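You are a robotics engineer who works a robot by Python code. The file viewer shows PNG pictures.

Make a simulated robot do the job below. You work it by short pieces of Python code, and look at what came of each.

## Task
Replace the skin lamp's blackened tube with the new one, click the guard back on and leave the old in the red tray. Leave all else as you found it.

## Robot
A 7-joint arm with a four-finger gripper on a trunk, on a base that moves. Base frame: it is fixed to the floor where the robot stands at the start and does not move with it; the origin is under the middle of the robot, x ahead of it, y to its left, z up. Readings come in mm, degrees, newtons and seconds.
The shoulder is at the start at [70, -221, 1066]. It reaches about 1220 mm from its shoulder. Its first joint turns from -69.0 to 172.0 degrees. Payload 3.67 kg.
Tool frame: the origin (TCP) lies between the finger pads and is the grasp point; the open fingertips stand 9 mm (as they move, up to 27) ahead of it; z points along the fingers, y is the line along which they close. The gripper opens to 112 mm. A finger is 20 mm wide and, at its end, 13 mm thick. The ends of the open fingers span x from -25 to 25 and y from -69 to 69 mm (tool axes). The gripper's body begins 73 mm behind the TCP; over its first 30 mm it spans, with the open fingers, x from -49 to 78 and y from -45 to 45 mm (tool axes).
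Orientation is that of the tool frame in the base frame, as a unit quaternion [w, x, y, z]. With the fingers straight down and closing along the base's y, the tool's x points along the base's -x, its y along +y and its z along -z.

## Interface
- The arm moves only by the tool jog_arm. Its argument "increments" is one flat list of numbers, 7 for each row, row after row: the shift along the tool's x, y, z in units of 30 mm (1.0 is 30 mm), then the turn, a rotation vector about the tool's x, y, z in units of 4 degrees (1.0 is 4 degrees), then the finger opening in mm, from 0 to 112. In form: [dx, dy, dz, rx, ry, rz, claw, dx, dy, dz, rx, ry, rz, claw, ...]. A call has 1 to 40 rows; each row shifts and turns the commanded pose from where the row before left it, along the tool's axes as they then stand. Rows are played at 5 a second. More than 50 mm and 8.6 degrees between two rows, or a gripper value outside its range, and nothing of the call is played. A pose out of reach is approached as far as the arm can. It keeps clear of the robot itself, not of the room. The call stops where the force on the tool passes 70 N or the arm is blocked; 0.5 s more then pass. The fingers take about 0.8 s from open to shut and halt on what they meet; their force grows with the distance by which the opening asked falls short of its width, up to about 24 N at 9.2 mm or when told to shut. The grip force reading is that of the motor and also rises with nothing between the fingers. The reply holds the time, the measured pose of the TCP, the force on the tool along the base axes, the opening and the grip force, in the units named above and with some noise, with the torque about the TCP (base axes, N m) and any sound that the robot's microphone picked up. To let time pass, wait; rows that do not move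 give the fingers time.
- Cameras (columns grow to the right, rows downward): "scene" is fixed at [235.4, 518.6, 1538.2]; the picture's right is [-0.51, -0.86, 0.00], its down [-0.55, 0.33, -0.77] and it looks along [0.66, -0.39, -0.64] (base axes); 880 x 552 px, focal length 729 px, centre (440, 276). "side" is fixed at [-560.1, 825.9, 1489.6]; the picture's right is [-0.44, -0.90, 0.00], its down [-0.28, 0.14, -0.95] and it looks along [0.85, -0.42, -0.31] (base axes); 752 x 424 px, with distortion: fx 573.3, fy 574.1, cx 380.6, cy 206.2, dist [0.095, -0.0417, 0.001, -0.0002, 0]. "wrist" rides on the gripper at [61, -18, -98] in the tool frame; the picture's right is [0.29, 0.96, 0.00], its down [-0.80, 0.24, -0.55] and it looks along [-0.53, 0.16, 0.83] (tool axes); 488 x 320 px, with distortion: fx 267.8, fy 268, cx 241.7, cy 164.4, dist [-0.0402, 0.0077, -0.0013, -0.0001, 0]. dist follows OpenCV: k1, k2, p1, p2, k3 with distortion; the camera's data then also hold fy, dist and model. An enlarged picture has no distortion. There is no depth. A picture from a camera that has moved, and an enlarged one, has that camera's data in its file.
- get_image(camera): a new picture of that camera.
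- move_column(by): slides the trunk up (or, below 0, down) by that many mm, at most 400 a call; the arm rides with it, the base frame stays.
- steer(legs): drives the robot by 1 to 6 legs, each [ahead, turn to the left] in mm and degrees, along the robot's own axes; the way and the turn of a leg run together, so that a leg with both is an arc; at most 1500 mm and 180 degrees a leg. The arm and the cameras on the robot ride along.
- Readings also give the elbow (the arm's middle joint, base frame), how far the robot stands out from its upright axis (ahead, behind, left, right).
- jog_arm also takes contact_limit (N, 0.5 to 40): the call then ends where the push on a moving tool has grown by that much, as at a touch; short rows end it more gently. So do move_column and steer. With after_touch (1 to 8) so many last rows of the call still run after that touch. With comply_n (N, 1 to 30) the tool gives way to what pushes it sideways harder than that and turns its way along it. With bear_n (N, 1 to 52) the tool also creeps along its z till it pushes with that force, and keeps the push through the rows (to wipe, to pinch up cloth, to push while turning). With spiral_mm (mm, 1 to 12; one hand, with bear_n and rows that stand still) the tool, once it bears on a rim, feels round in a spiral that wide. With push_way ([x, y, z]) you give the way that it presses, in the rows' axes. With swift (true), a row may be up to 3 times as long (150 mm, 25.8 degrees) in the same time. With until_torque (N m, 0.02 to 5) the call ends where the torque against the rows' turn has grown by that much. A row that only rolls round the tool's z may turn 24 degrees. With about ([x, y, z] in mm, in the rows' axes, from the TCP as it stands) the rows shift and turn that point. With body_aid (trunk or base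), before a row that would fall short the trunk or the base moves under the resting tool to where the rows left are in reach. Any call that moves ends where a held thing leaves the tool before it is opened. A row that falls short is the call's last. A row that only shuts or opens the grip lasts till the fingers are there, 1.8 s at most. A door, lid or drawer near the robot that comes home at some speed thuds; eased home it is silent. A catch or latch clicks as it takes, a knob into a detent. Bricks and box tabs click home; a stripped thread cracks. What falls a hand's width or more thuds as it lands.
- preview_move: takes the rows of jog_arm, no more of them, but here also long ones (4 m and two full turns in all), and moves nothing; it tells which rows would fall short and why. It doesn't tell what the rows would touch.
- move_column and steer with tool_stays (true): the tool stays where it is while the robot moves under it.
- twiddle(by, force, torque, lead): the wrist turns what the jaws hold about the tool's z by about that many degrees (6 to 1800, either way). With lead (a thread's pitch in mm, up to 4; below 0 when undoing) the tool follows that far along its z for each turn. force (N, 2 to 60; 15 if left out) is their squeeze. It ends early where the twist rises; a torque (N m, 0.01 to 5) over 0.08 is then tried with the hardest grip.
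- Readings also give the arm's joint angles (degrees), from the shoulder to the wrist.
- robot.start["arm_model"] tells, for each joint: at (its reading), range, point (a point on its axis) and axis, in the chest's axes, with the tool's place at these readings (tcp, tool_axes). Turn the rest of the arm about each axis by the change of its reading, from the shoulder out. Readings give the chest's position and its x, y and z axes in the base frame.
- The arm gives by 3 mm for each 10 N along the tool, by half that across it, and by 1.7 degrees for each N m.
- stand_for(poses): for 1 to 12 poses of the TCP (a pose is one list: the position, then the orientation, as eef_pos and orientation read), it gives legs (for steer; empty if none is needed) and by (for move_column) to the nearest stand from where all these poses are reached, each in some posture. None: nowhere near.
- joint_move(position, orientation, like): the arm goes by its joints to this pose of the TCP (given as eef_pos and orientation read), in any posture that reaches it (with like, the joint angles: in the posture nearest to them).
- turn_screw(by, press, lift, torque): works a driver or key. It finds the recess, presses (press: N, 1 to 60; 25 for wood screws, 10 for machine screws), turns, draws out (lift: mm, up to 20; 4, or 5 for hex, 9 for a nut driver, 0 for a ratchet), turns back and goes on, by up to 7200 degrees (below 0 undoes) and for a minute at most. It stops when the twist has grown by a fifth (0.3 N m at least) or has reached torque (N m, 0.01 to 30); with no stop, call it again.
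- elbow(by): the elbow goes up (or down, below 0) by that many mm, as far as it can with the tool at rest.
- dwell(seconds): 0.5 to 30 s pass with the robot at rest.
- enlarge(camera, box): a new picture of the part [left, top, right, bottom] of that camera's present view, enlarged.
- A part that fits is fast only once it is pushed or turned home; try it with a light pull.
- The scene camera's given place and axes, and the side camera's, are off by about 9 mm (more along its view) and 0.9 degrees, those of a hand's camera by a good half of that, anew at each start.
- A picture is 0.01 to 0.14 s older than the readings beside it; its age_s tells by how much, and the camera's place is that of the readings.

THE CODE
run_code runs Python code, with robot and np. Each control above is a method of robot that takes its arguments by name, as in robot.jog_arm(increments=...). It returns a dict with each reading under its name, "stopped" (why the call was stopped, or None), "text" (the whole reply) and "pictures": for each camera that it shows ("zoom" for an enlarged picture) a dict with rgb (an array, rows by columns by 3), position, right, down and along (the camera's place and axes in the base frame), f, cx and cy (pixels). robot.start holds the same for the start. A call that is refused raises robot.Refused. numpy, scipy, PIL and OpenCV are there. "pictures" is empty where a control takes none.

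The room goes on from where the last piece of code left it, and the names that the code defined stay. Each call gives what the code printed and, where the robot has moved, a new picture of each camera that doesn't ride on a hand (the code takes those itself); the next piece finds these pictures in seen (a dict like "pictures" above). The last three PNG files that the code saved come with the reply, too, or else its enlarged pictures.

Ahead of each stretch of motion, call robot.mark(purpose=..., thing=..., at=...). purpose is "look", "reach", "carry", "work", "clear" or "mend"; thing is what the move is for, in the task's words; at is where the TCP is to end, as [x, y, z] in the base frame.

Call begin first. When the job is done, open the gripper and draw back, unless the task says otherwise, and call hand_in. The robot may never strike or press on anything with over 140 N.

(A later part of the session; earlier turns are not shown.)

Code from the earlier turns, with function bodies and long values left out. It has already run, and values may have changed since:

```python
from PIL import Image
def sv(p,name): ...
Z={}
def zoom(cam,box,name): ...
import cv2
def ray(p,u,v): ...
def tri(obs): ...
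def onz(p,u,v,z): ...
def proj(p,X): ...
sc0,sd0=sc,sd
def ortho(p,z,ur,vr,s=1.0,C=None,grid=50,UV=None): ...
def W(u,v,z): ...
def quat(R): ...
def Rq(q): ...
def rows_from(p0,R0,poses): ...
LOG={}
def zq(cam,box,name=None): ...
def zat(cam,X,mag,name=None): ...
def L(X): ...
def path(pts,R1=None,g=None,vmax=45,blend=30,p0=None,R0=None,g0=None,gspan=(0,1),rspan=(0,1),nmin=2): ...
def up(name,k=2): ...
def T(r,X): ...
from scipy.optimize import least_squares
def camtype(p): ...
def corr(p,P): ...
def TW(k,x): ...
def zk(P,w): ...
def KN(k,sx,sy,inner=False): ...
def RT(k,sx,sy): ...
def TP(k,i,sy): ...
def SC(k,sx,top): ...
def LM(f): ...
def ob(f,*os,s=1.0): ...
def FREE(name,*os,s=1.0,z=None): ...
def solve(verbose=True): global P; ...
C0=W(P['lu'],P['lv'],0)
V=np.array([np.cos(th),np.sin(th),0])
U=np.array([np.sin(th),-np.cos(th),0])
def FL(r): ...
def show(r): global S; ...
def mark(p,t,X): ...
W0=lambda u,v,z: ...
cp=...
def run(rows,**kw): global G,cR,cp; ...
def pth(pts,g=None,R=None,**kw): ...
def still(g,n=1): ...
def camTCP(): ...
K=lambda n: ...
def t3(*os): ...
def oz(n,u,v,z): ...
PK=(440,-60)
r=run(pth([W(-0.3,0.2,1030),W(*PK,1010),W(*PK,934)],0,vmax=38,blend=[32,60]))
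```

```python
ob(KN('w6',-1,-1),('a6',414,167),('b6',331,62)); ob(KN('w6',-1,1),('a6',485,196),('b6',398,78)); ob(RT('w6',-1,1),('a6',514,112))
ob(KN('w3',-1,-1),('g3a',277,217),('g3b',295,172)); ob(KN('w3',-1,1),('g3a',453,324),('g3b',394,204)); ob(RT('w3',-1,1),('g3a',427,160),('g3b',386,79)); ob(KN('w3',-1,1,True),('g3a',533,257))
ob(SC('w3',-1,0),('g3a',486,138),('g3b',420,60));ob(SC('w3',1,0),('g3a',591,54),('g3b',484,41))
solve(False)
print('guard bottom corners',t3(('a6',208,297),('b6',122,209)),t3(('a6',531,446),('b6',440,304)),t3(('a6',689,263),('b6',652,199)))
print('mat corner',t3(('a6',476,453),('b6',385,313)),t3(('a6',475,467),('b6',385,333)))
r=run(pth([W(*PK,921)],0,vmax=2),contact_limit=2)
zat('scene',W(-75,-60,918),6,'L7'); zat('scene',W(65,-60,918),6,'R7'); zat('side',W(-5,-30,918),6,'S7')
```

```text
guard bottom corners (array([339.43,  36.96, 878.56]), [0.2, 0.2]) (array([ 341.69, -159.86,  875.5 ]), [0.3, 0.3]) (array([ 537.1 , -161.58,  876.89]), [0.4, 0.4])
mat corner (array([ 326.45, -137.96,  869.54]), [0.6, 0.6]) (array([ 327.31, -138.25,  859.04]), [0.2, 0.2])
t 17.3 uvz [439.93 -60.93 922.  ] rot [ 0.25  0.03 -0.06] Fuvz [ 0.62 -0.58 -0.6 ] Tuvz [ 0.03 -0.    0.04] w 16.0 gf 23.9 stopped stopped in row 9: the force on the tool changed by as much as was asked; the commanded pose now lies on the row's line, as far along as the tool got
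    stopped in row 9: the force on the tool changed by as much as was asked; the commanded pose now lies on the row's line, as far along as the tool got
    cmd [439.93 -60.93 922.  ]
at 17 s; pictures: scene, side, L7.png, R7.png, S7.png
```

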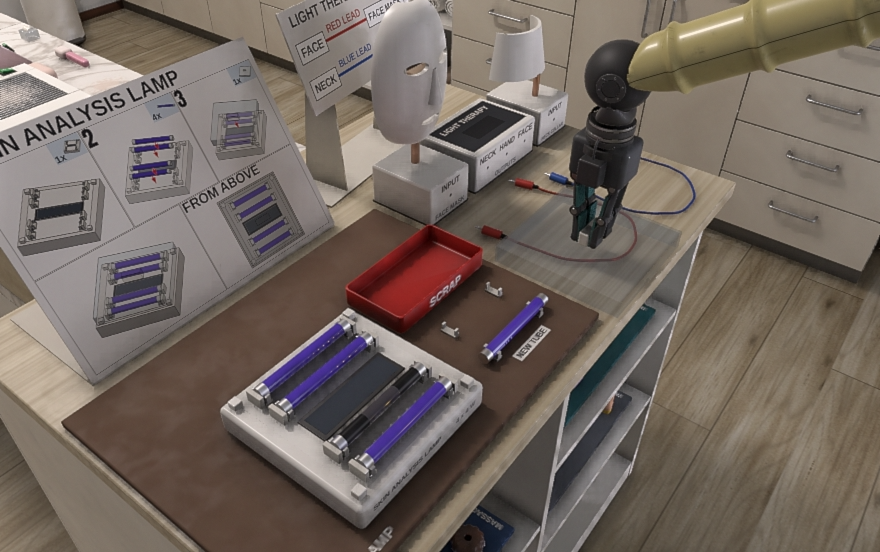

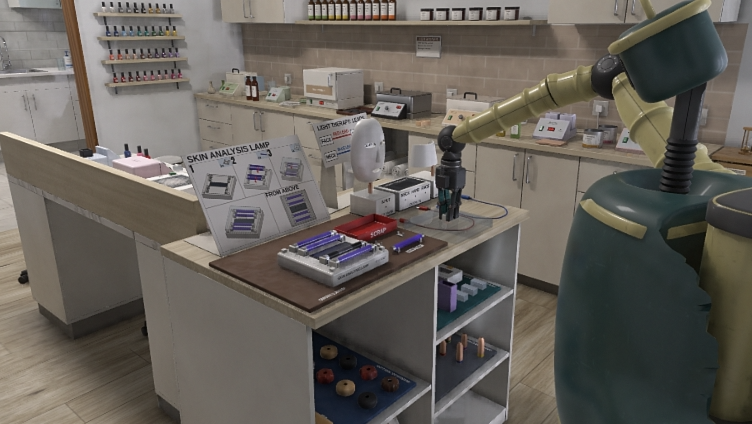

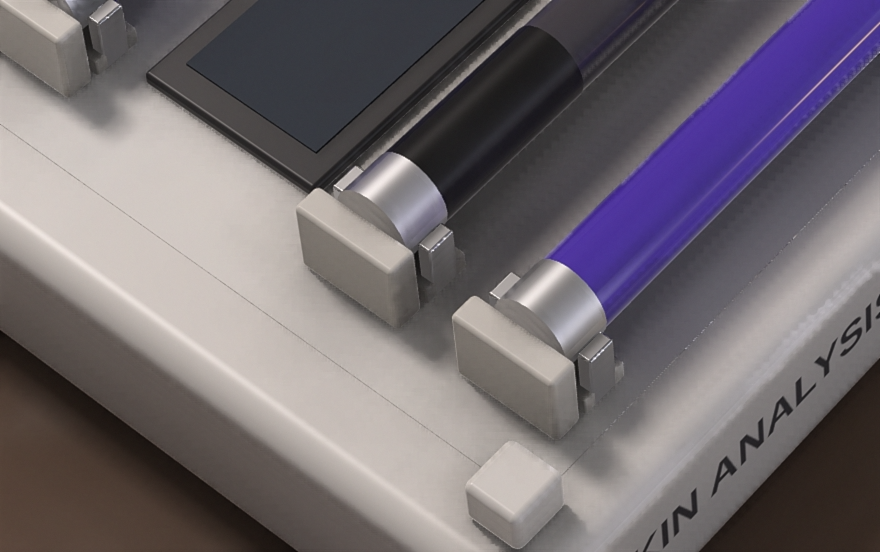

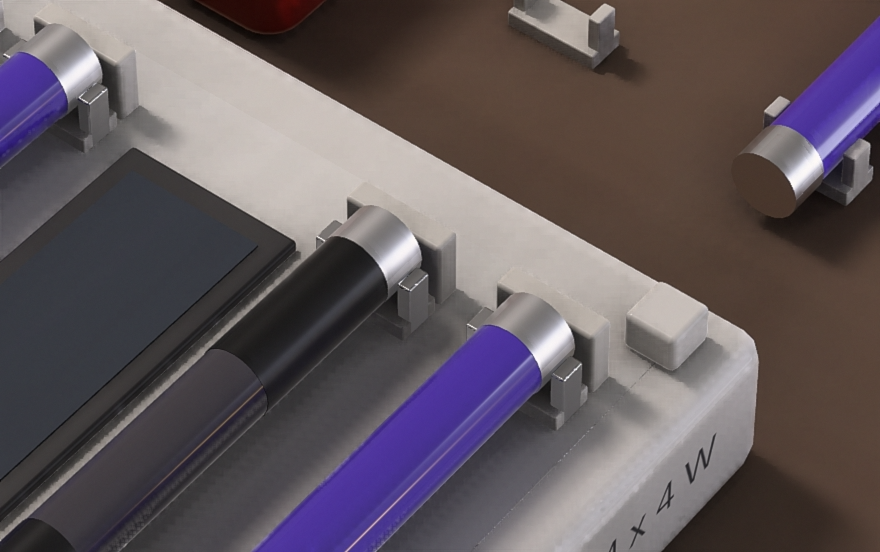

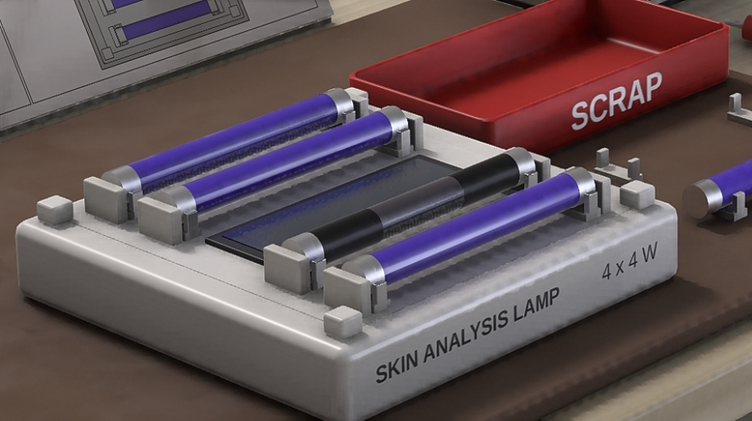

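```python
def circ(obs,x0,r=None):
    def res(x):
        out=[]
        for n,u,v in obs:
            o,d=ray(K(n),u,v); o=L(o); d=np.array([d@U,d@V,d[2]]); X=o+d*(x[0]-o[0])/d[0]
            out.append(np.hypot(X[1]-x[1],X[2]-x[2])-(r or x[3]))
        return np.r_[out,0.01*(x[3]-8)]
    s=least_squares(res,x0); return s.x,np.abs(s.fun).max()
print('clips near',t3(('L7',436,238),('S7',318,262)),t3(('R7',413,280),('S7',531,171)),t3(('L7',596,348),('S7',379,283)),t3(('R7',567,370),('S7',590,194)))
print('walls top',t3(('L7',356,226),('S7',286,252)),t3(('L7',513,337),('S7',346,275)))
print('blocks',t3(('L7',514,477),('S7',342,313)),t3(('R7',667,311),('S7',637,186)))
print('floor',t3(('L7',397,327),('S7',302,295)),t3(('L7',517,549),('S7',341,339)),'window',t3(('L7',147,74),('S7',206,237)),t3(('R7',132,148),('S7',420,156)))
def drawtube(n,tubes,out,k=1,extra=[]):
    c=K(n); im=cv2.resize(c['rgb'],None,fx=k,fy=k,interpolation=cv2.INTER_CUBIC).copy()
    for tb in tubes:
        u0,v0,z0=tb[:3]; dv,dz=(tb[3],tb[4]) if len(tb)>3 else (0,0)
        for du,rr in ((-68,8.2),(-58,8.2),(58,8.2),(68,8.2)):
            q=proj(c,np.array([W(u0+du,v0+dv*du/68+rr*np.cos(t),z0+dz*du/68+rr*np.sin(t)) for t in np.linspace(0,2*np.pi,40)]))
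            for x,y in q: cv2.circle(im,(int(((x+.5)*k-.5)*16),int(((y+.5)*k-.5)*16)),12,(0,255,0),-1,cv2.LINE_AA,4)
    for X in extra:
        x,y=proj(c,X)[0]; cv2.circle(im,(int(((x+.5)*k-.5)*16),int(((y+.5)*k-.5)*16)),30,(255,0,0),-1,cv2.LINE_AA,4)
    Image.fromarray(im).save(out)
tb=[(0,-36,920),(0,-70,920),(0,36,920),(224,-70,885)]
drawtube('L7',tb,'x1.png');drawtube('R7',tb,'x2.png');drawtube('S7',tb,'x3.png',2)
```

```text
clips near (array([-65.44, -49.6 , 918.69]), [0.2, 0.2]) (array([ 62.75, -51.22, 920.93]), [0.2, 0.2]) (array([-66.21, -86.29, 920.01]), [0.2, 0.2]) (array([ 63.63, -85.93, 919.05]), [0.2, 0.2])
walls top (array([-74.21, -39.89, 923.3 ]), [0.3, 0.3]) (array([-74.59, -75.77, 923.32]), [0.2, 0.2])
blocks (array([-91.05, -90.17, 916.21]), [0.3, 0.3]) (array([ 88.88, -90.79, 916.3 ]), [0.1, 0.1])
floor (array([-77.21, -51.2 , 908.15]), [0.2, 0.2]) (array([-97.23, -95.7 , 908.55]), [0.4, 0.4]) window (array([-66.75,  18.92, 911.37]), [0.1, 0.1]) (array([ 65.43,  20.81, 908.58]), [0.4, 0.4])
at 17 s; pictures: x1.png, x2.png, x3.png
```

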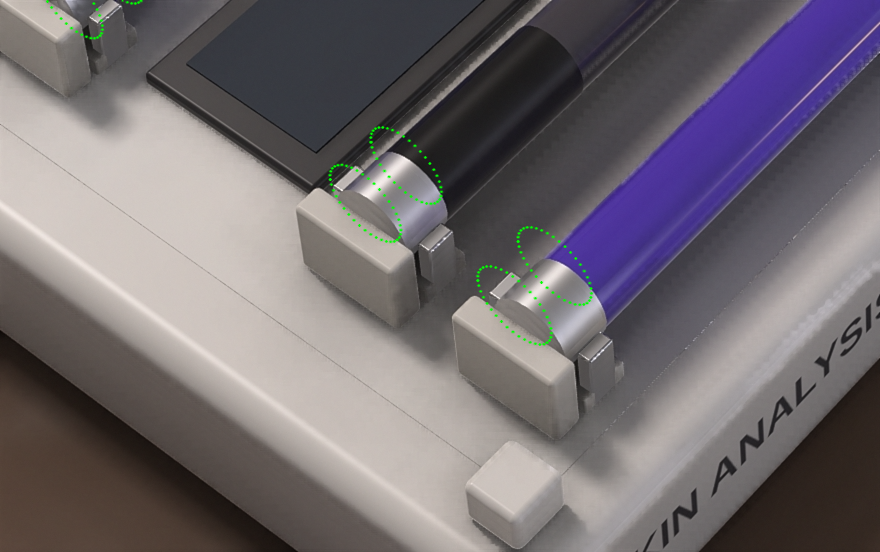

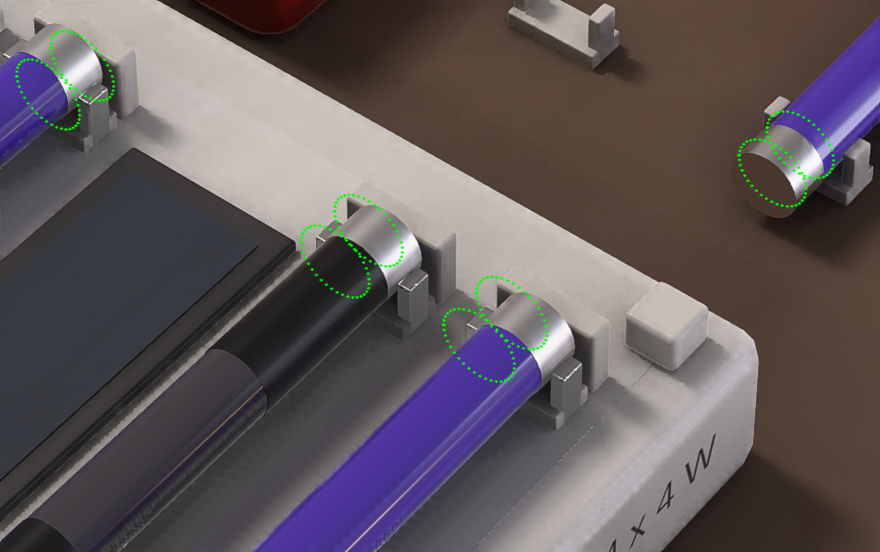

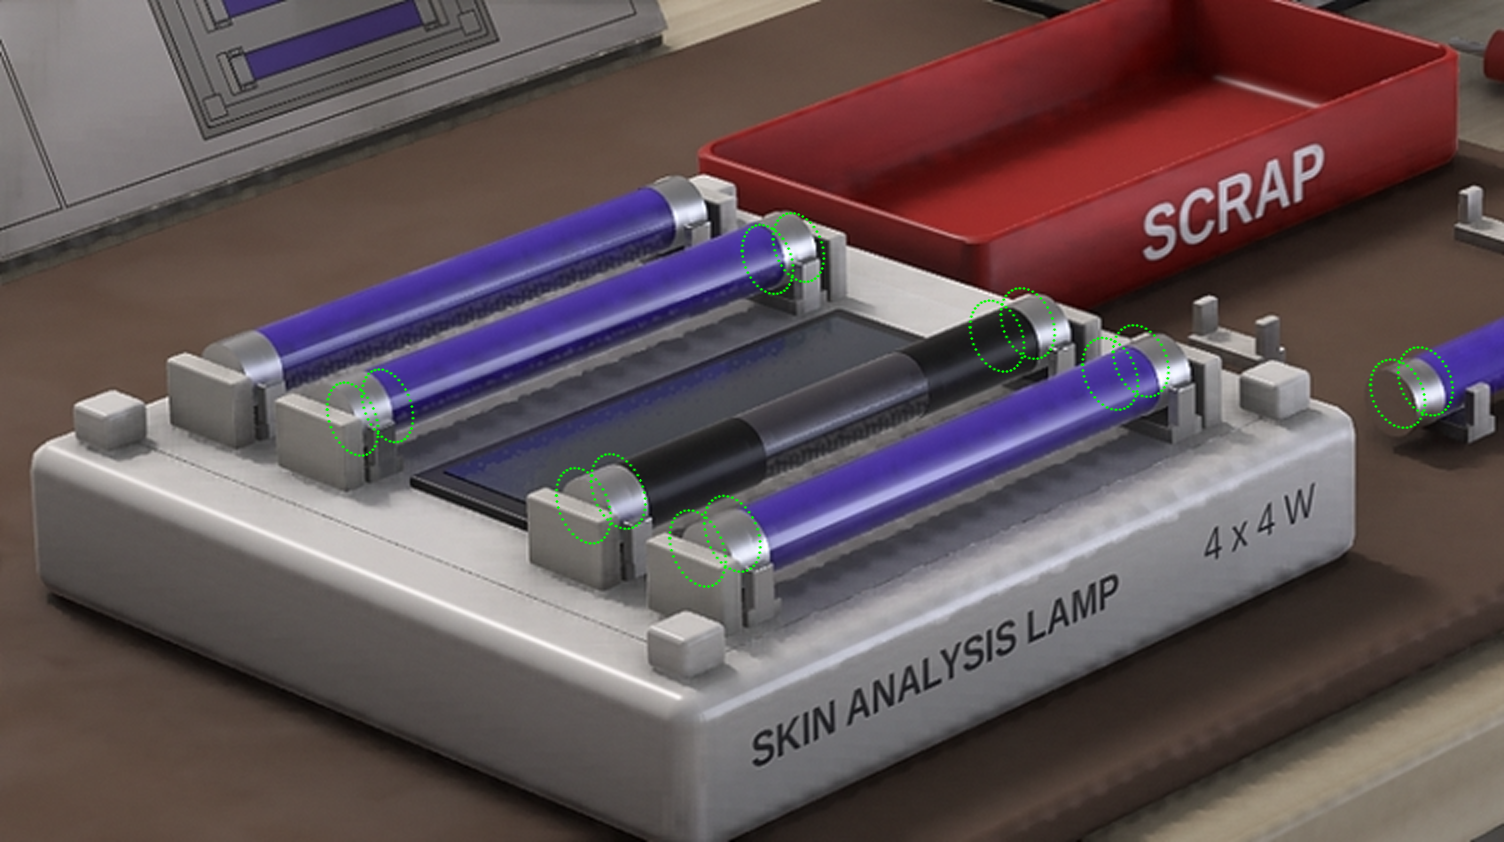

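```python
def drawtube(n,tubes,out,k=1,extra=[],crop=None):
    c=K(n); im=cv2.resize(c['rgb'],None,fx=k,fy=k,interpolation=cv2.INTER_CUBIC).copy()
    for tb in tubes:
        u0,v0,z0=tb[:3]; dv,dz=(tb[3],tb[4]) if len(tb)>3 else (0,0)
        for du,rr in ((-68,8.2),(-60,8.2),(60,8.2),(68,8.2)):
            q=proj(c,np.array([W(u0+du,v0+dv*du/68+rr*np.cos(t),z0+dz*du/68+rr*np.sin(t)) for t in np.linspace(0,2*np.pi,30)]))
            for x,y in q: cv2.circle(im,(int(((x+.5)*k-.5)*16),int(((y+.5)*k-.5)*16)),10,(0,255,0),-1,cv2.LINE_AA,4)
    for X in extra:
        x,y=proj(c,X)[0]; cv2.circle(im,(int(((x+.5)*k-.5)*16),int(((y+.5)*k-.5)*16)),30,(255,0,0),-1,cv2.LINE_AA,4)
    if out: Image.fromarray(im).save(out)
    return im
def zc(cam,X,mag,name):
    base=corr({'scene':sc0,'side':sd0}[cam],P); q=proj(base,X)[0]; h,w=base['rgb'].shape[:2]
    hw,hh=w/mag/2,h/mag/2; q[0]=np.clip(q[0],hw,w-hw); q[1]=np.clip(q[1],hh,h-hh)
    Z[name]=zq(cam,[q[0]-hw,q[1]-hh,q[0]+hw,q[1]+hh]); return Z[name]
def ends(names,tb,out,half=20):
    rows=[]
    for n in names:
        c=K(n); row=[]
        for s in (-1,1):
            X=W(tb[0]+s*64,tb[1],tb[2]); q=proj(c,X)[0]; ppm=c['f']/np.dot(X-c['position'],c['along']); k=200/(half*ppm)
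            im=drawtube(n,[tb],None,k); im=cv2.copyMakeBorder(im,600,600,600,600,cv2.BORDER_CONSTANT); x,y=int(q[0]*k)+600,int(q[1]*k)+600
            row.append(im[y-200:y+200,x-200:x+200])
        rows.append(np.hstack(row))
    Image.fromarray(np.vstack(rows)).save(out)
from scipy.ndimage import gaussian_filter,map_coordinates
from scipy.optimize import minimize
def fit_tube(names,tb0,skip=0,free=(0,1,2,3,4)):
    tb=np.array(list(tb0)+[0]*(5-len(tb0)),float)
    for sig_mm in (1.0,0.5,0.25):
        data=[]
        for n in names:
            c=K(n); o=L(c['position']); ppm=c['f']/np.linalg.norm(o-tb[:3]); im=c['rgb'].astype(float)**0.7; s=max(sig_mm*ppm,0.8)
            gx=[gaussian_filter(im[...,i],s,order=(0,1))*s for i in range(3)]; gy=[gaussian_filter(im[...,i],s,order=(1,0))*s for i in range(3)]
            a=np.arctan2(o[2]-tb[2],o[1]-tb[1]); pts=[]
            for du,rr in ((-68,8.2),(-60,8.2),(60,8.0),(68,8.2)):
                for t in np.linspace(a-1.3,a+1.3,16): pts.append((du,rr,t,0,1))
            for du in np.linspace(-55,55,24):
                if abs(du)>=skip:
                    for t in (a-np.pi/2,a+np.pi/2): pts.append((du,7.9,t,1,0))
            data.append((c,gx,gy,np.array(pts)))
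        def cost(x):
            t=tb.copy(); t[list(free)]=x; tot=0
            for c,gx,gy,p in data:
                def X(du,rr,an): return C0+np.outer(t[0]+du,U)+np.outer(t[1]+t[3]*du/68+rr*np.cos(an),V)+np.outer(t[2]+t[4]*du/68+rr*np.sin(an),[0,0,1])
                q=proj(c,X(p[:,0],p[:,1],p[:,2])); d=proj(c,X(p[:,0]+p[:,3]*.1,p[:,1],p[:,2]+p[:,4]*.01))-q; d/=np.linalg.norm(d,axis=1)[:,None]
                g=sum((map_coordinates(gx[i],q.T[::-1],order=1)*d[:,1]-map_coordinates(gy[i],q.T[::-1],order=1)*d[:,0])**2 for i in range(3))
                tot-=np.sum((g+.05)**0.3)
            return tot
        x0=tb[list(free)]
        r=minimize(cost,x0,method='Nelder-Mead',options=dict(initial_simplex=np.vstack([x0,x0+np.eye(len(x0))*sig_mm]),xatol=0.02,fatol=0.01,maxiter=1500)); tb[list(free)]=r.x
    return tb
zc('scene',W(0,-50,919),4.6,'O7'); zc('scene',W(224,-70,884),6,'N7'); zc('side',W(224,-70,884),6,'NS7')
old=fit_tube(['O7','S7'],(-0.7,-40,919)); nb=fit_tube(['O7','S7'],(-0.7,-76,919)); new=fit_tube(['N7','NS7'],(224,-70,883))
print(old,nb,new)
ends(['O7','S7'],old,'x1.png'); ends(['N7','NS7'],new,'x2.png')
```

```text
[ -0.59 -39.25 919.5    0.15  -0.24] [ -1.84 -76.62 920.8    0.32  -0.67] [224.52 -69.3  882.68  -0.45   0.81]
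at 17 s; pictures: x1.png, x2.png
```

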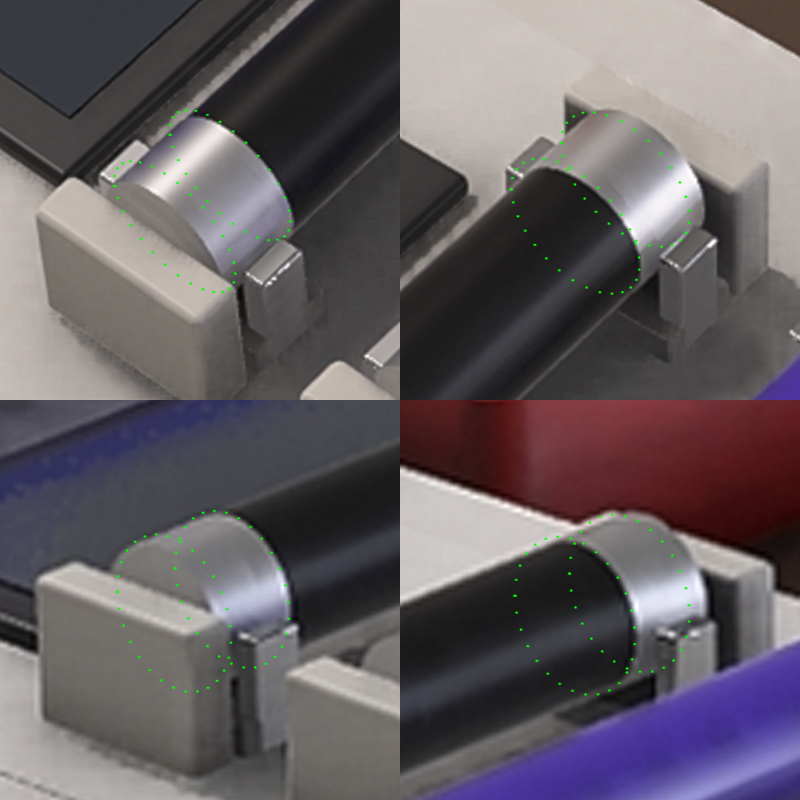

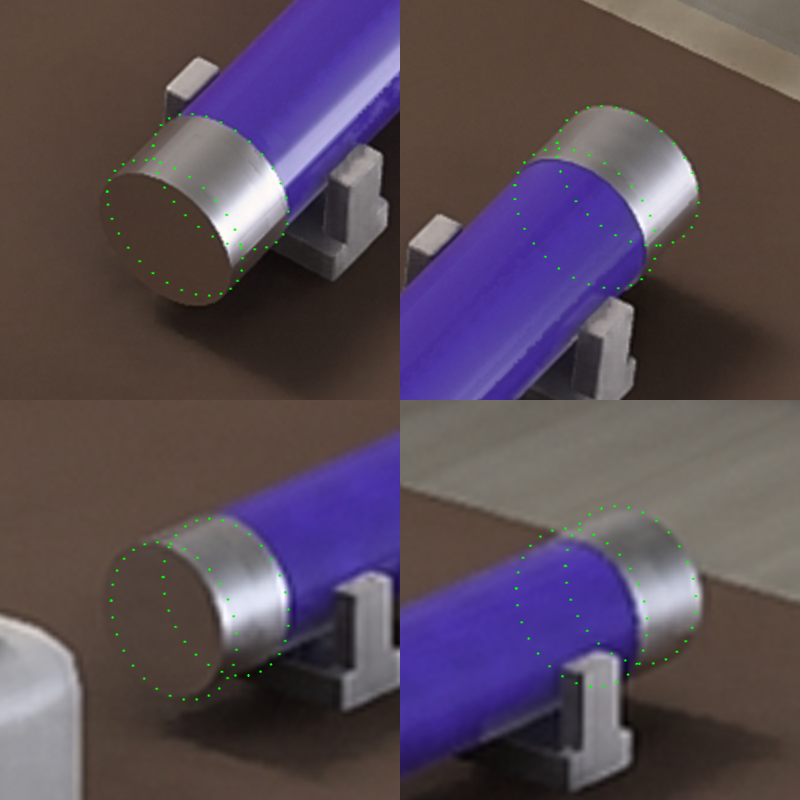

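```python
import inspect,types
def repl(f,m):
    def sub(c): 
        if isinstance(c,tuple): return m.get(c,tuple(sub(x) for x in c))
        return c
    f.__code__=f.__code__.replace(co_consts=tuple(sub(c) for c in f.__code__.co_consts))
for f in (drawtube,fit_tube): repl(f,{(-68,8.2):(-69,8.2),(68,8.2):(69,8.2)})
old=fit_tube(['O7','S7'],(0,-39.7,919.3)); nb=fit_tube(['O7','S7'],(0,-76,919.3)); new=fit_tube(['N7','NS7'],(223.7,-69.5,882.5)); print(old,nb,new)
mark('clear','guard',W(*PK,965))
r=run(pth([cp+[0,0,-0.5]],20,nmin=1,g0=20)+still(31,1))
mark('reach','blackened tube',W(0,-39.7,939.5))
r=run(pth([W(*PK,990),W(0,-39.7,1000),W(0,-39.7,962)],23,vmax=45,blend=[42,30],gspan=(0.3,0.31)))
LOG['w8']=r; print(camTCP())
zq('wrist',[120,0,440,210],'w8');up('w8')
sv(zc('scene',W(0,-40,945),4,'a8'),'a8.png'); sv(zc('side',W(0,-40,955),6,'b8'),'b8.png')
```

```text
[ -0.44 -39.29 919.51  -0.01   0.01] [ -1.44 -76.35 920.27   0.15  -0.32] [223.95 -69.35 882.72  -0.18   0.21]
t 18.1 uvz [441.16 -60.58 922.4 ] rot [ 0.25  0.03 -0.06] Fuvz [-0.99  0.74  0.2 ] Tuvz [ 0.02 -0.01  0.01] w 31.4 gf 0.0 stopped None
    cmd [439.93 -60.93 921.5 ]
t 21.8 uvz [ -1.86 -38.94 963.1 ] rot [-0.13 -0.22 -0.06] Fuvz [1.06 0.21 0.6 ] Tuvz [ 0.01  0.01 -0.03] w 23.4 gf 0.1 stopped None
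    cmd [ -0.  -39.7 962. ]
[ -2.68 -38.59 962.  ]
at 22 s; pictures: scene, side, w8.png, a8.png, b8.png
```

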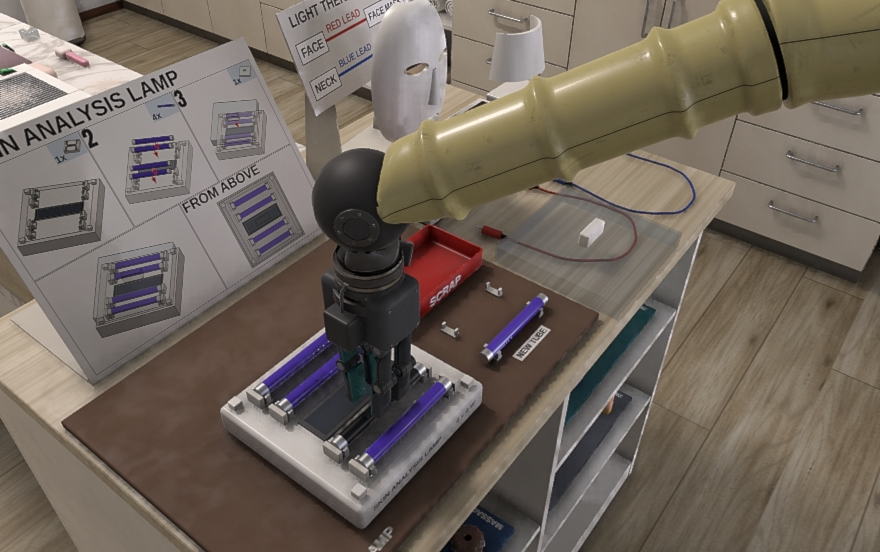

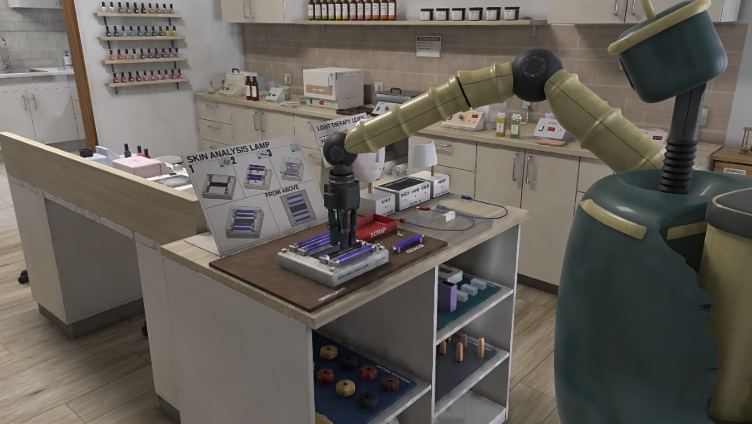

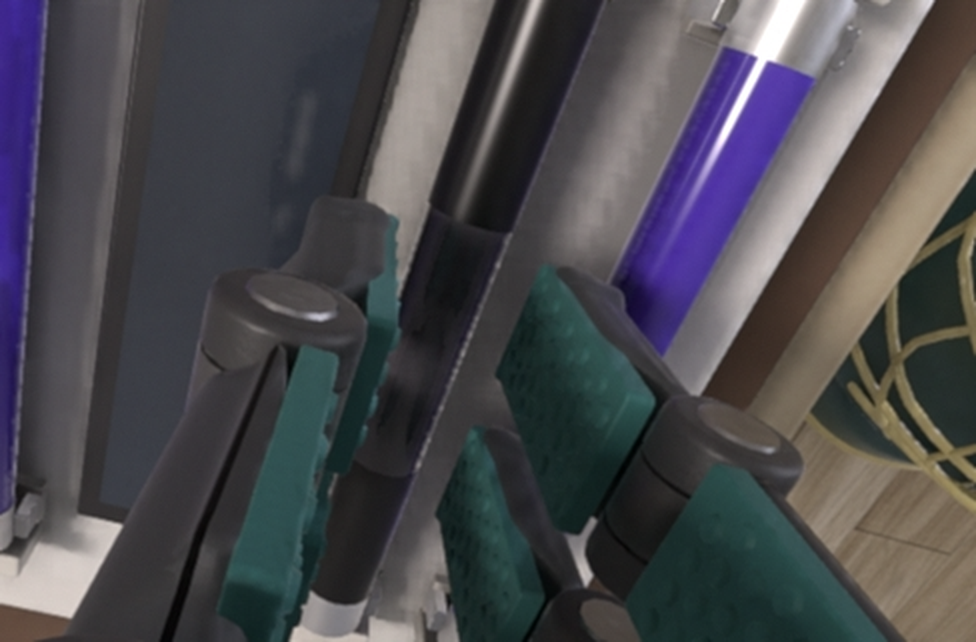

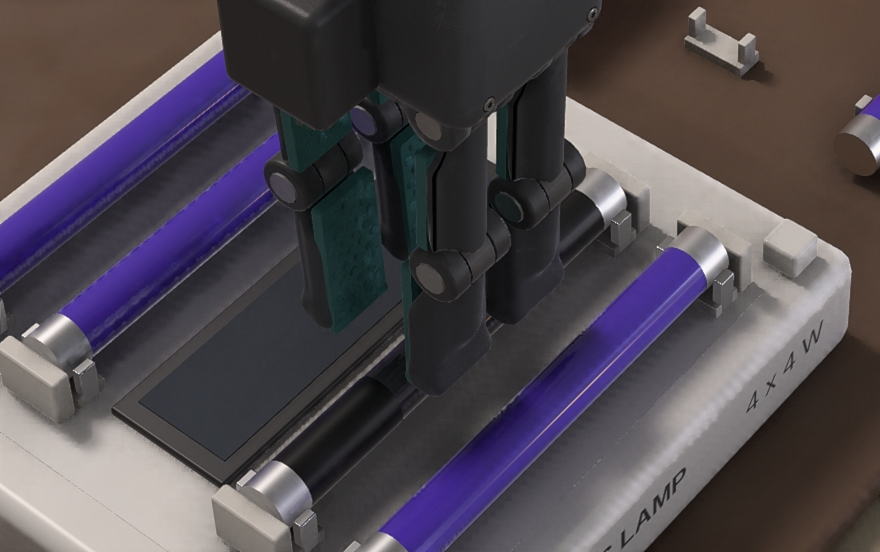

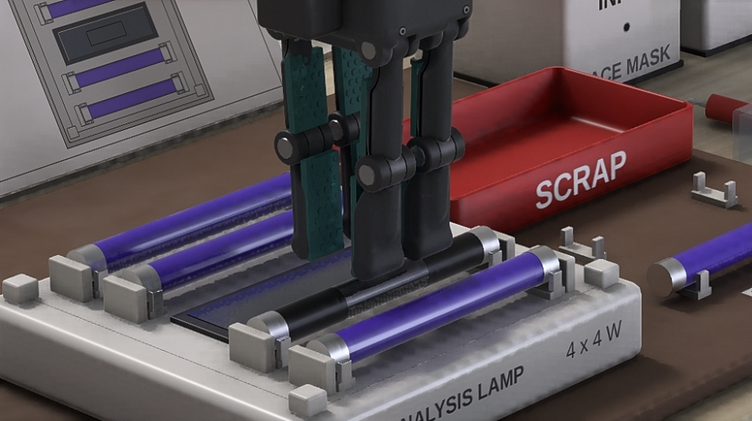

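```python
for f,os in ((KN('w8',-1,-1),(('a8',282,188),('b8',284,149))),(KN('w8',-1,1),(('a8',429,279),('b8',366,175))),(RT('w8',-1,1),(('a8',428,126),('b8',368,51))),(SC('w8',-1,0),(('a8',489,105),('b8',402,31))),(SC('w8',1,0),(('a8',593,15),('b8',466,10)))):
    X,e=t3(*os); print(X-L(f(P)),e)
print('wrist tube edges',oz('w8',430/2,202/2,919.4),oz('w8',514/2,234/2,919.4),oz('w8',722/2,46/2,919.4),oz('w8',815/2,80/2,919.4))
```

```text
[0.12 0.62 0.04] [0.0, 0.0]
[-0.32  0.59  0.47] [0.0, 0.0]
[0.11 0.71 0.39] [0.1, 0.1]
[-0.26  0.36  0.54] [0.1, 0.1]
[0.02 0.4  0.12] [0.1, 0.1]
wrist tube edges [ 22.15 -32.7  919.4 ] [ 21.36 -48.32 919.4 ] [ 56.76 -67.82 919.4 ] [ 56.92 -84.16 919.4 ]
at 22 s; pictures: none, as the robot has not moved
```

```python
r=run(pth([W(0.8,-40.6,954),W(0.8,-40.6,939)],23,vmax=5,blend=4),contact_limit=5)
print(camTCP())
if not r['stopped']:
    r=run(still(0,3)); LOG['w9']=r; print(camTCP())
zq('wrist',[120,0,440,210],'w9');up('w9')
sv(zc('scene',W(0,-40,930),4,'a9'),'a9.png'); sv(zc('side',W(0,-40,945),6,'b9'),'b9.png')
```

```text
t 23.8 uvz [  0.29 -38.97 939.3 ] rot [ 0.03 -0.25 -0.06] Fuvz [ 0.15  0.37 -0.4 ] Tuvz [0.   0.01 0.  ] w 23.4 gf 0.2 stopped None
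    cmd [  0.8 -40.6 939. ]
[  0.12 -38.48 937.62]
t 24.7 uvz [  0.28 -39.51 939.  ] rot [-0.13 -0.22 -0.06] Fuvz [ 0.66 -3.09  0.1 ] Tuvz [-0.05  0.01  0.02] w 15.6 gf 23.9 stopped None
    mean force: [-1.89, -1.04, 0.02]
    cmd [  0.8 -40.6 939. ]
[  0.58 -39.08 937.9 ]
at 25 s; pictures: scene, side, w9.png, a9.png, b9.png
```

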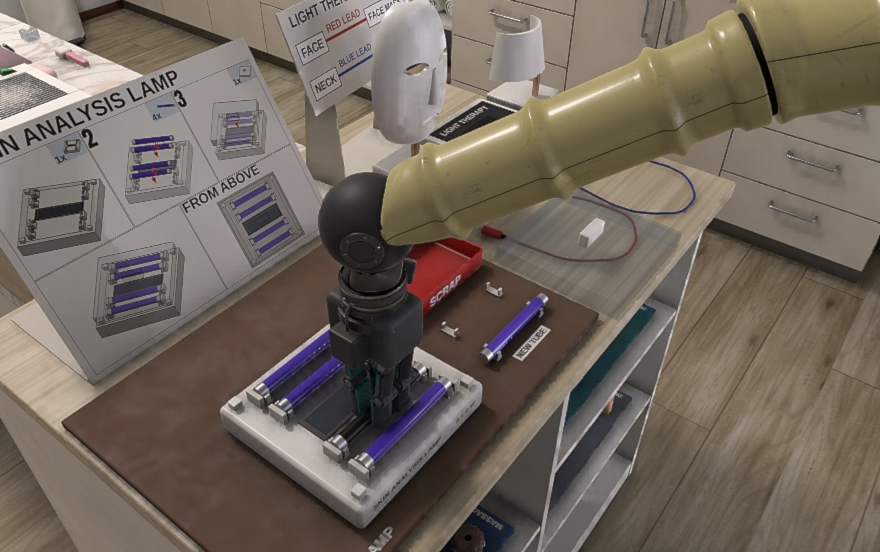

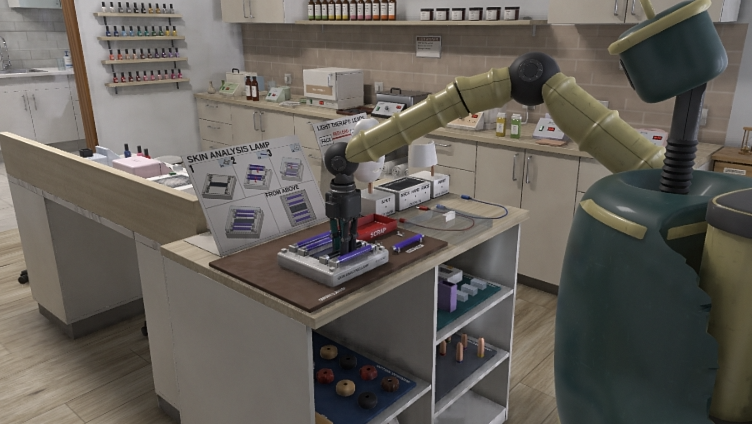

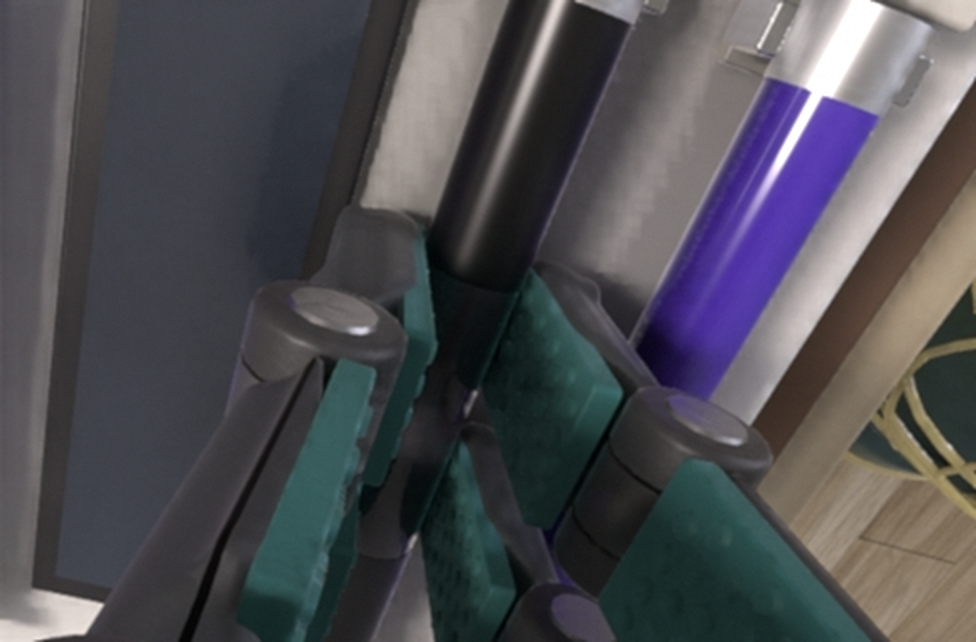

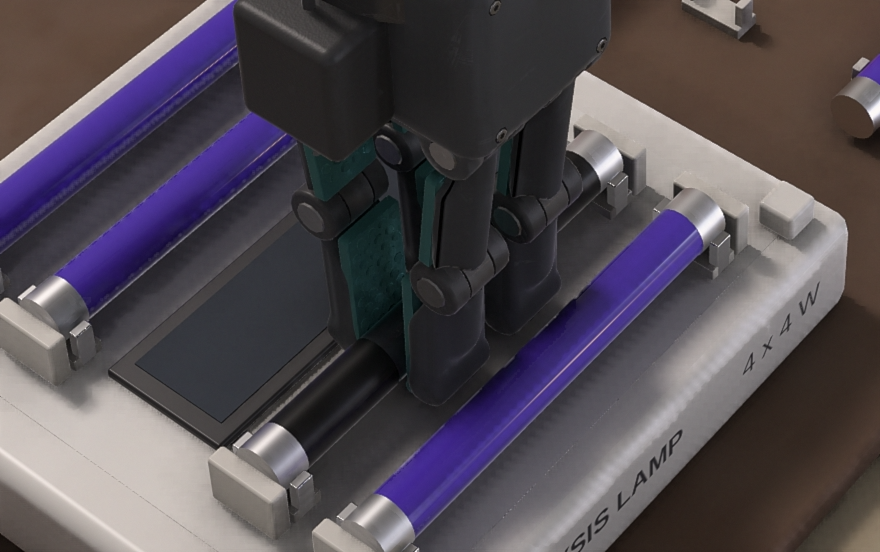

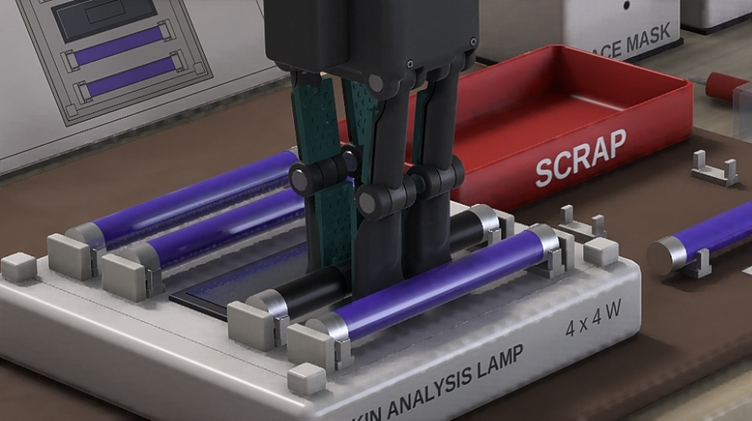

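```python
mark('work','blackened tube',W(0.8,-40.6,957))
r=run(pth([W(0.8,-40.6,957)],0,vmax=4),contact_limit=35); LOG['w10']=r; print(camTCP())
sv(zc('scene',W(0,-40,930),4,'a10'),'a10.png'); sv(zc('side',W(0,-40,945),6,'b10'),'b10.png')
sv(zc('scene',W(224,92,885),4,'t10'),'t10.png')
print(fit_tube(['a10','b10'],(0,-39.5,937),skip=30))
```

```text
t 27.2 uvz [  1.65 -39.1  955.9 ] rot [-0.13 -0.22 -0.06] Fuvz [ 0.37 -0.15 -0.3 ] Tuvz [-0.04 -0.01  0.01] w 15.6 gf 23.3 stopped None
    heard: pop
    cmd [  0.8 -40.6 957. ]
[  1.8 -39.8 956.2]
[  0.55 -39.23 937.88  -0.06  -0.11]
at 27 s; pictures: scene, side, a10.png, b10.png, t10.png
```

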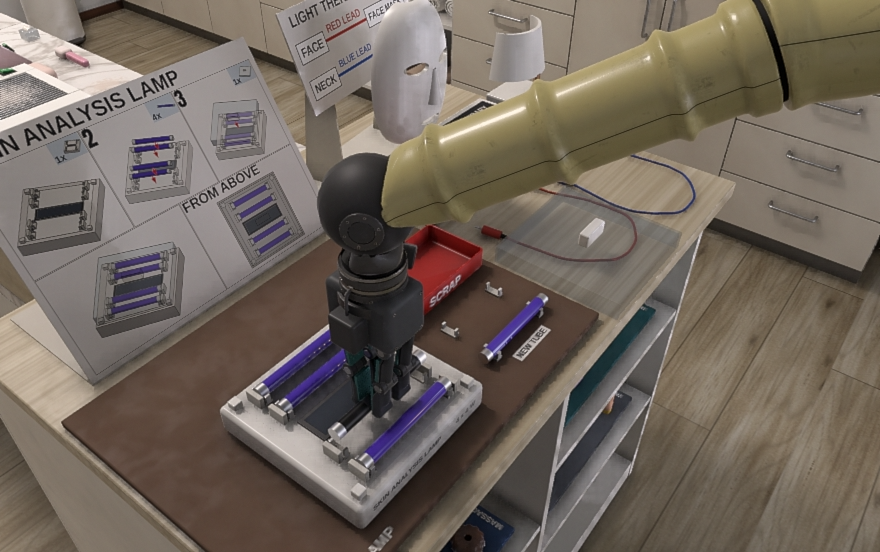

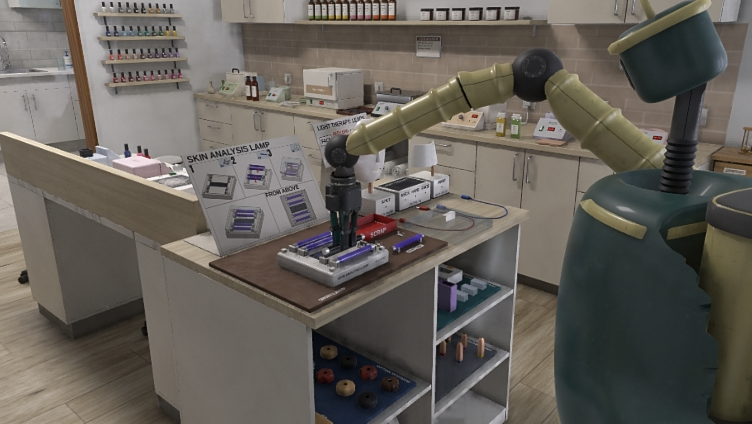

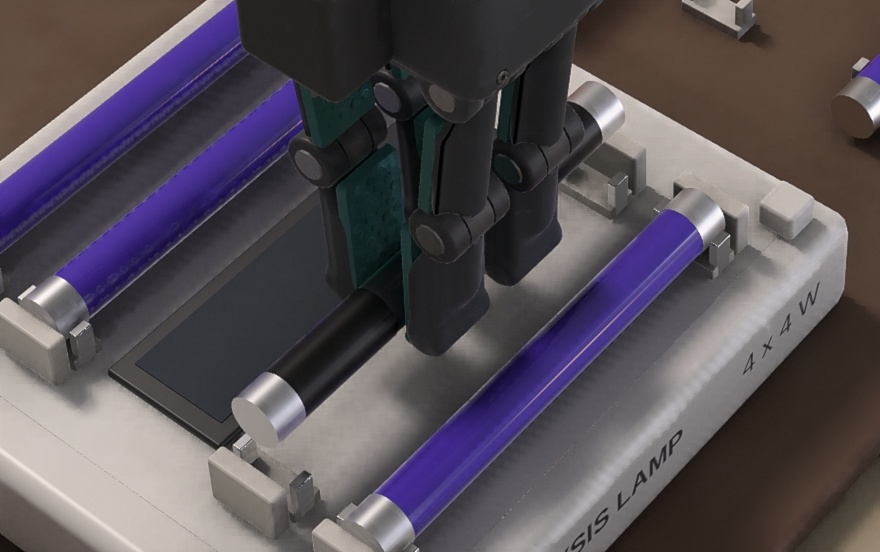

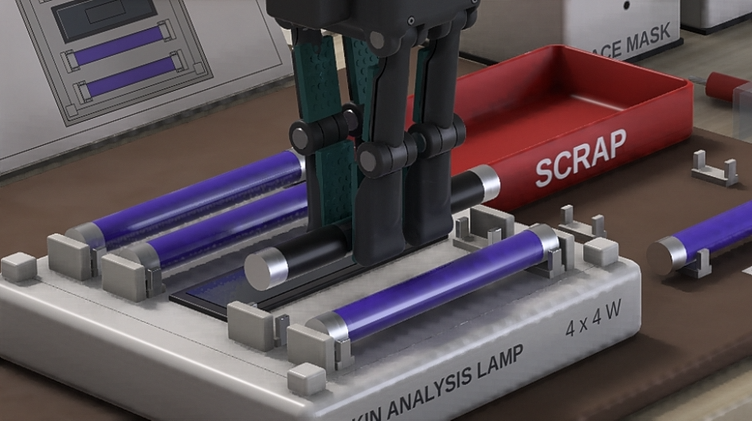

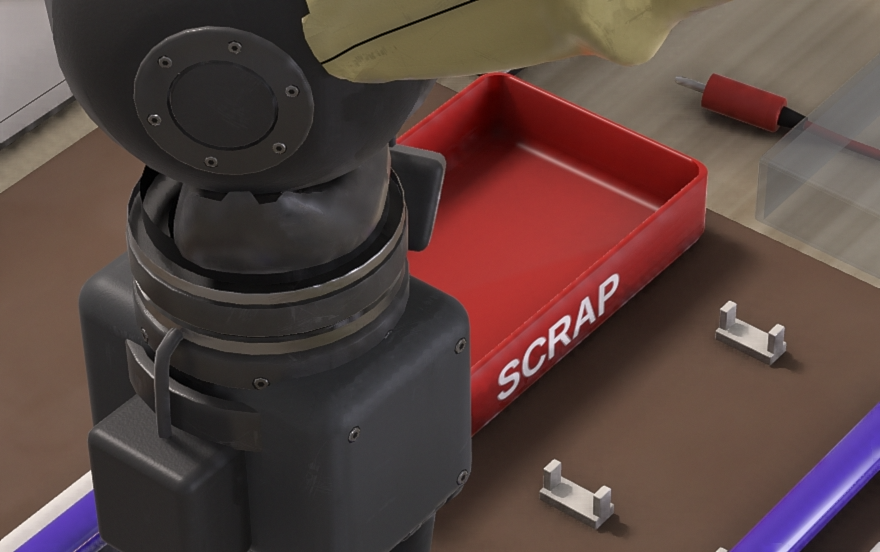

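```python
print('tray',t3(('t10',497,74),('b10',557,46)),t3(('t10',705,167),('b10',692,82)),'floor',t3(('t10',583,177),('b10',597,101)))
TR=(224,92)
mark('carry','blackened tube',W(*TR,901))
r=run(pth([W(0.8,-40.6,985),W(*TR,980),W(*TR,909)],0,vmax=36,blend=[26,42]))
r=run(pth([W(*TR,899.5)],0,vmax=2),contact_limit=2.5); print(camTCP())
sv(zc('scene',W(224,92,890),4,'a11'),'a11.png'); zq('wrist',[0,0,488,320],'w11');up('w11')
```

```text
tray (array([314.67, 137.24, 899.02]), [0.3, 0.3]) (array([314.48,  44.14, 900.2 ]), [0.4, 0.4]) floor (array([294.95,  87.24, 885.94]), [3.3, 3.3])
t 30.2 uvz [224.03  92.95 907.  ] rot [-0.13 -0.22 -0.06] Fuvz [-0.64 -0.49  0.  ] Tuvz [-0.   -0.03  0.03] w 15.6 gf 23.8 stopped None
    cmd [224.  92. 909.]
t 31.8 uvz [226.51  92.14 903.2 ] rot [ 0.03 -0.25 -0.06] Fuvz [-0.69 -0.36 -0.1 ] Tuvz [0.02 0.05 0.  ] w 15.6 gf 23.7 stopped stopped in row 5: the force on the tool changed by as much as was asked; the commanded pose now lies on the row's line, as far along as the tool got
    stopped in row 5: the force on the tool changed by as much as was asked; the commanded pose now lies on the row's line, as far along as the tool got
    cmd [226.51  92.14 903.2 ]
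[225.87  92.28 901.32]
at 32 s; pictures: scene, side, a11.png, w11.png
```

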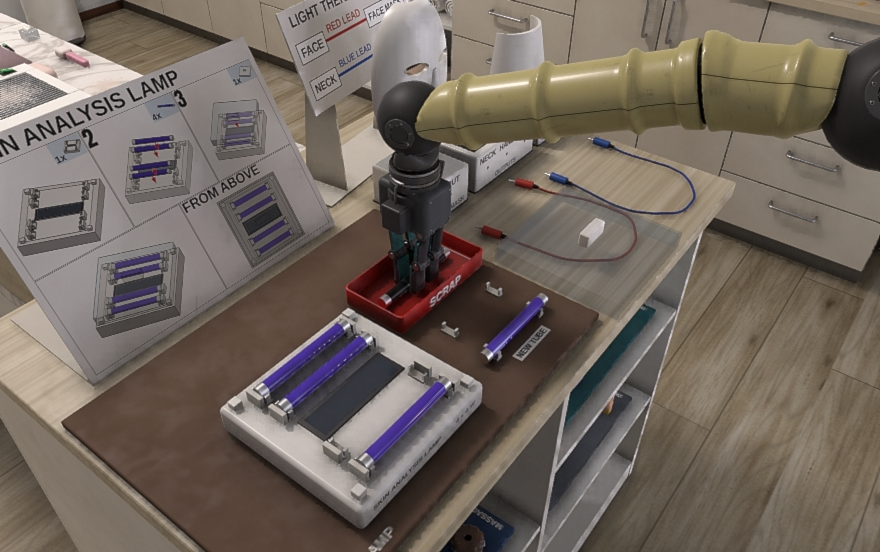

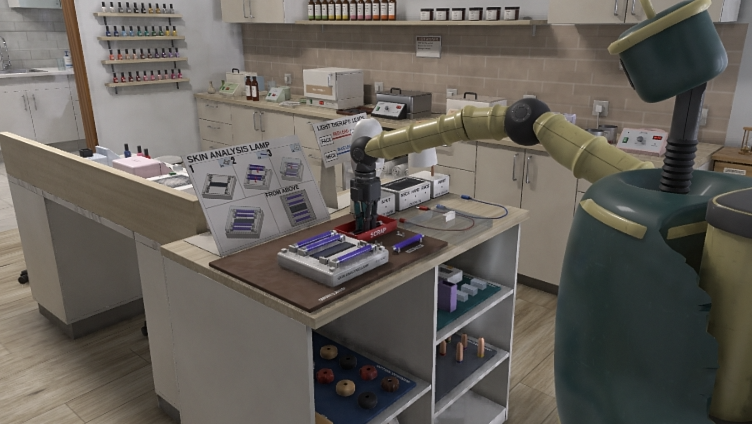

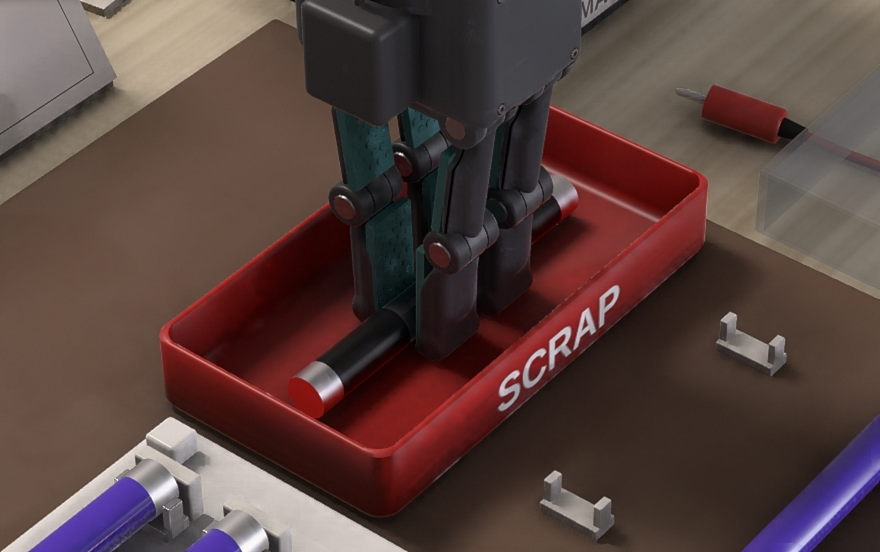

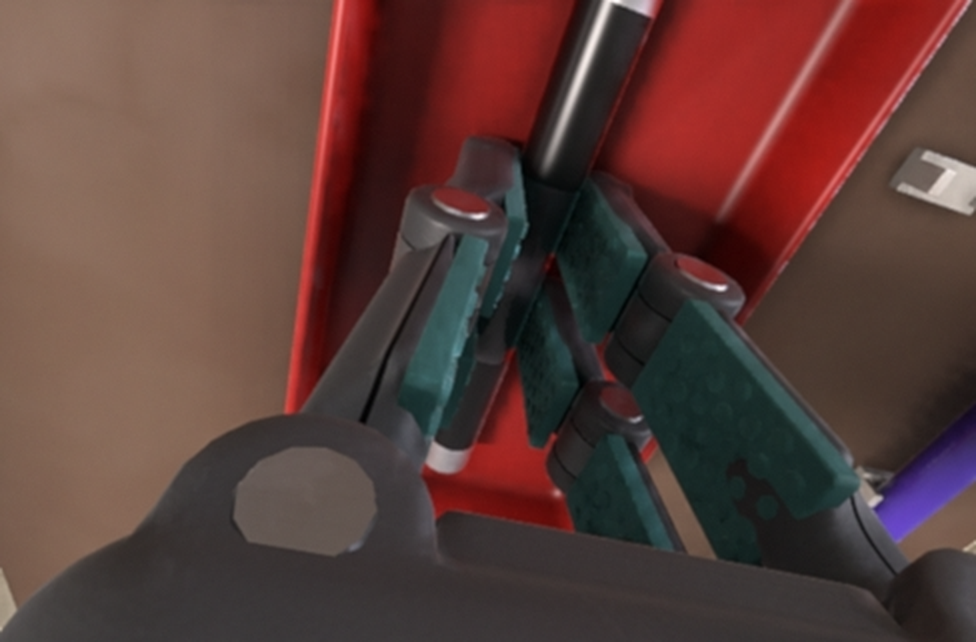

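```python
mark('clear','blackened tube',W(*TR,950))
r=run(still(19,1)+still(32,1))
mark('reach','new tube',W(224,-69.5,902.5))
r=run(pth([W(*TR,965),W(224,-69.5,965),W(224,-69.5,915),W(224,-69.5,904)],32,vmax=28,blend=[28,35,1]))
LOG['w12']=r; print(camTCP())
sv(zc('scene',W(224,-50,895),3.5,'a12'),'a12.png'); sv(zc('side',W(224,-69,905),6,'b12'),'b12.png'); zq('wrist',[120,0,440,210],'w12');up('w12')
```

```text
t 32.8 uvz [225.61  91.54 902.1 ] rot [ 0.    0.   -0.06] Fuvz [-0.2  0.3  1.3] Tuvz [0.02 0.02 0.05] w 31.5 gf 0.1 stopped None
    mean force: [-0.24, -0.47, 1.15]
    cmd [226.51  92.14 903.2 ]
t 35.8 uvz [222.04 -68.96 904.8 ] rot [ 0.06 -0.1  -0.22] Fuvz [0.26 0.11 0.3 ] Tuvz [ 0.03  0.01 -0.03] w 31.5 gf 0.0 stopped None
    cmd [224.  -69.5 904. ]
[223.08 -68.99 903.58]
at 36 s; pictures: scene, side, a12.png, b12.png, w12.png
```

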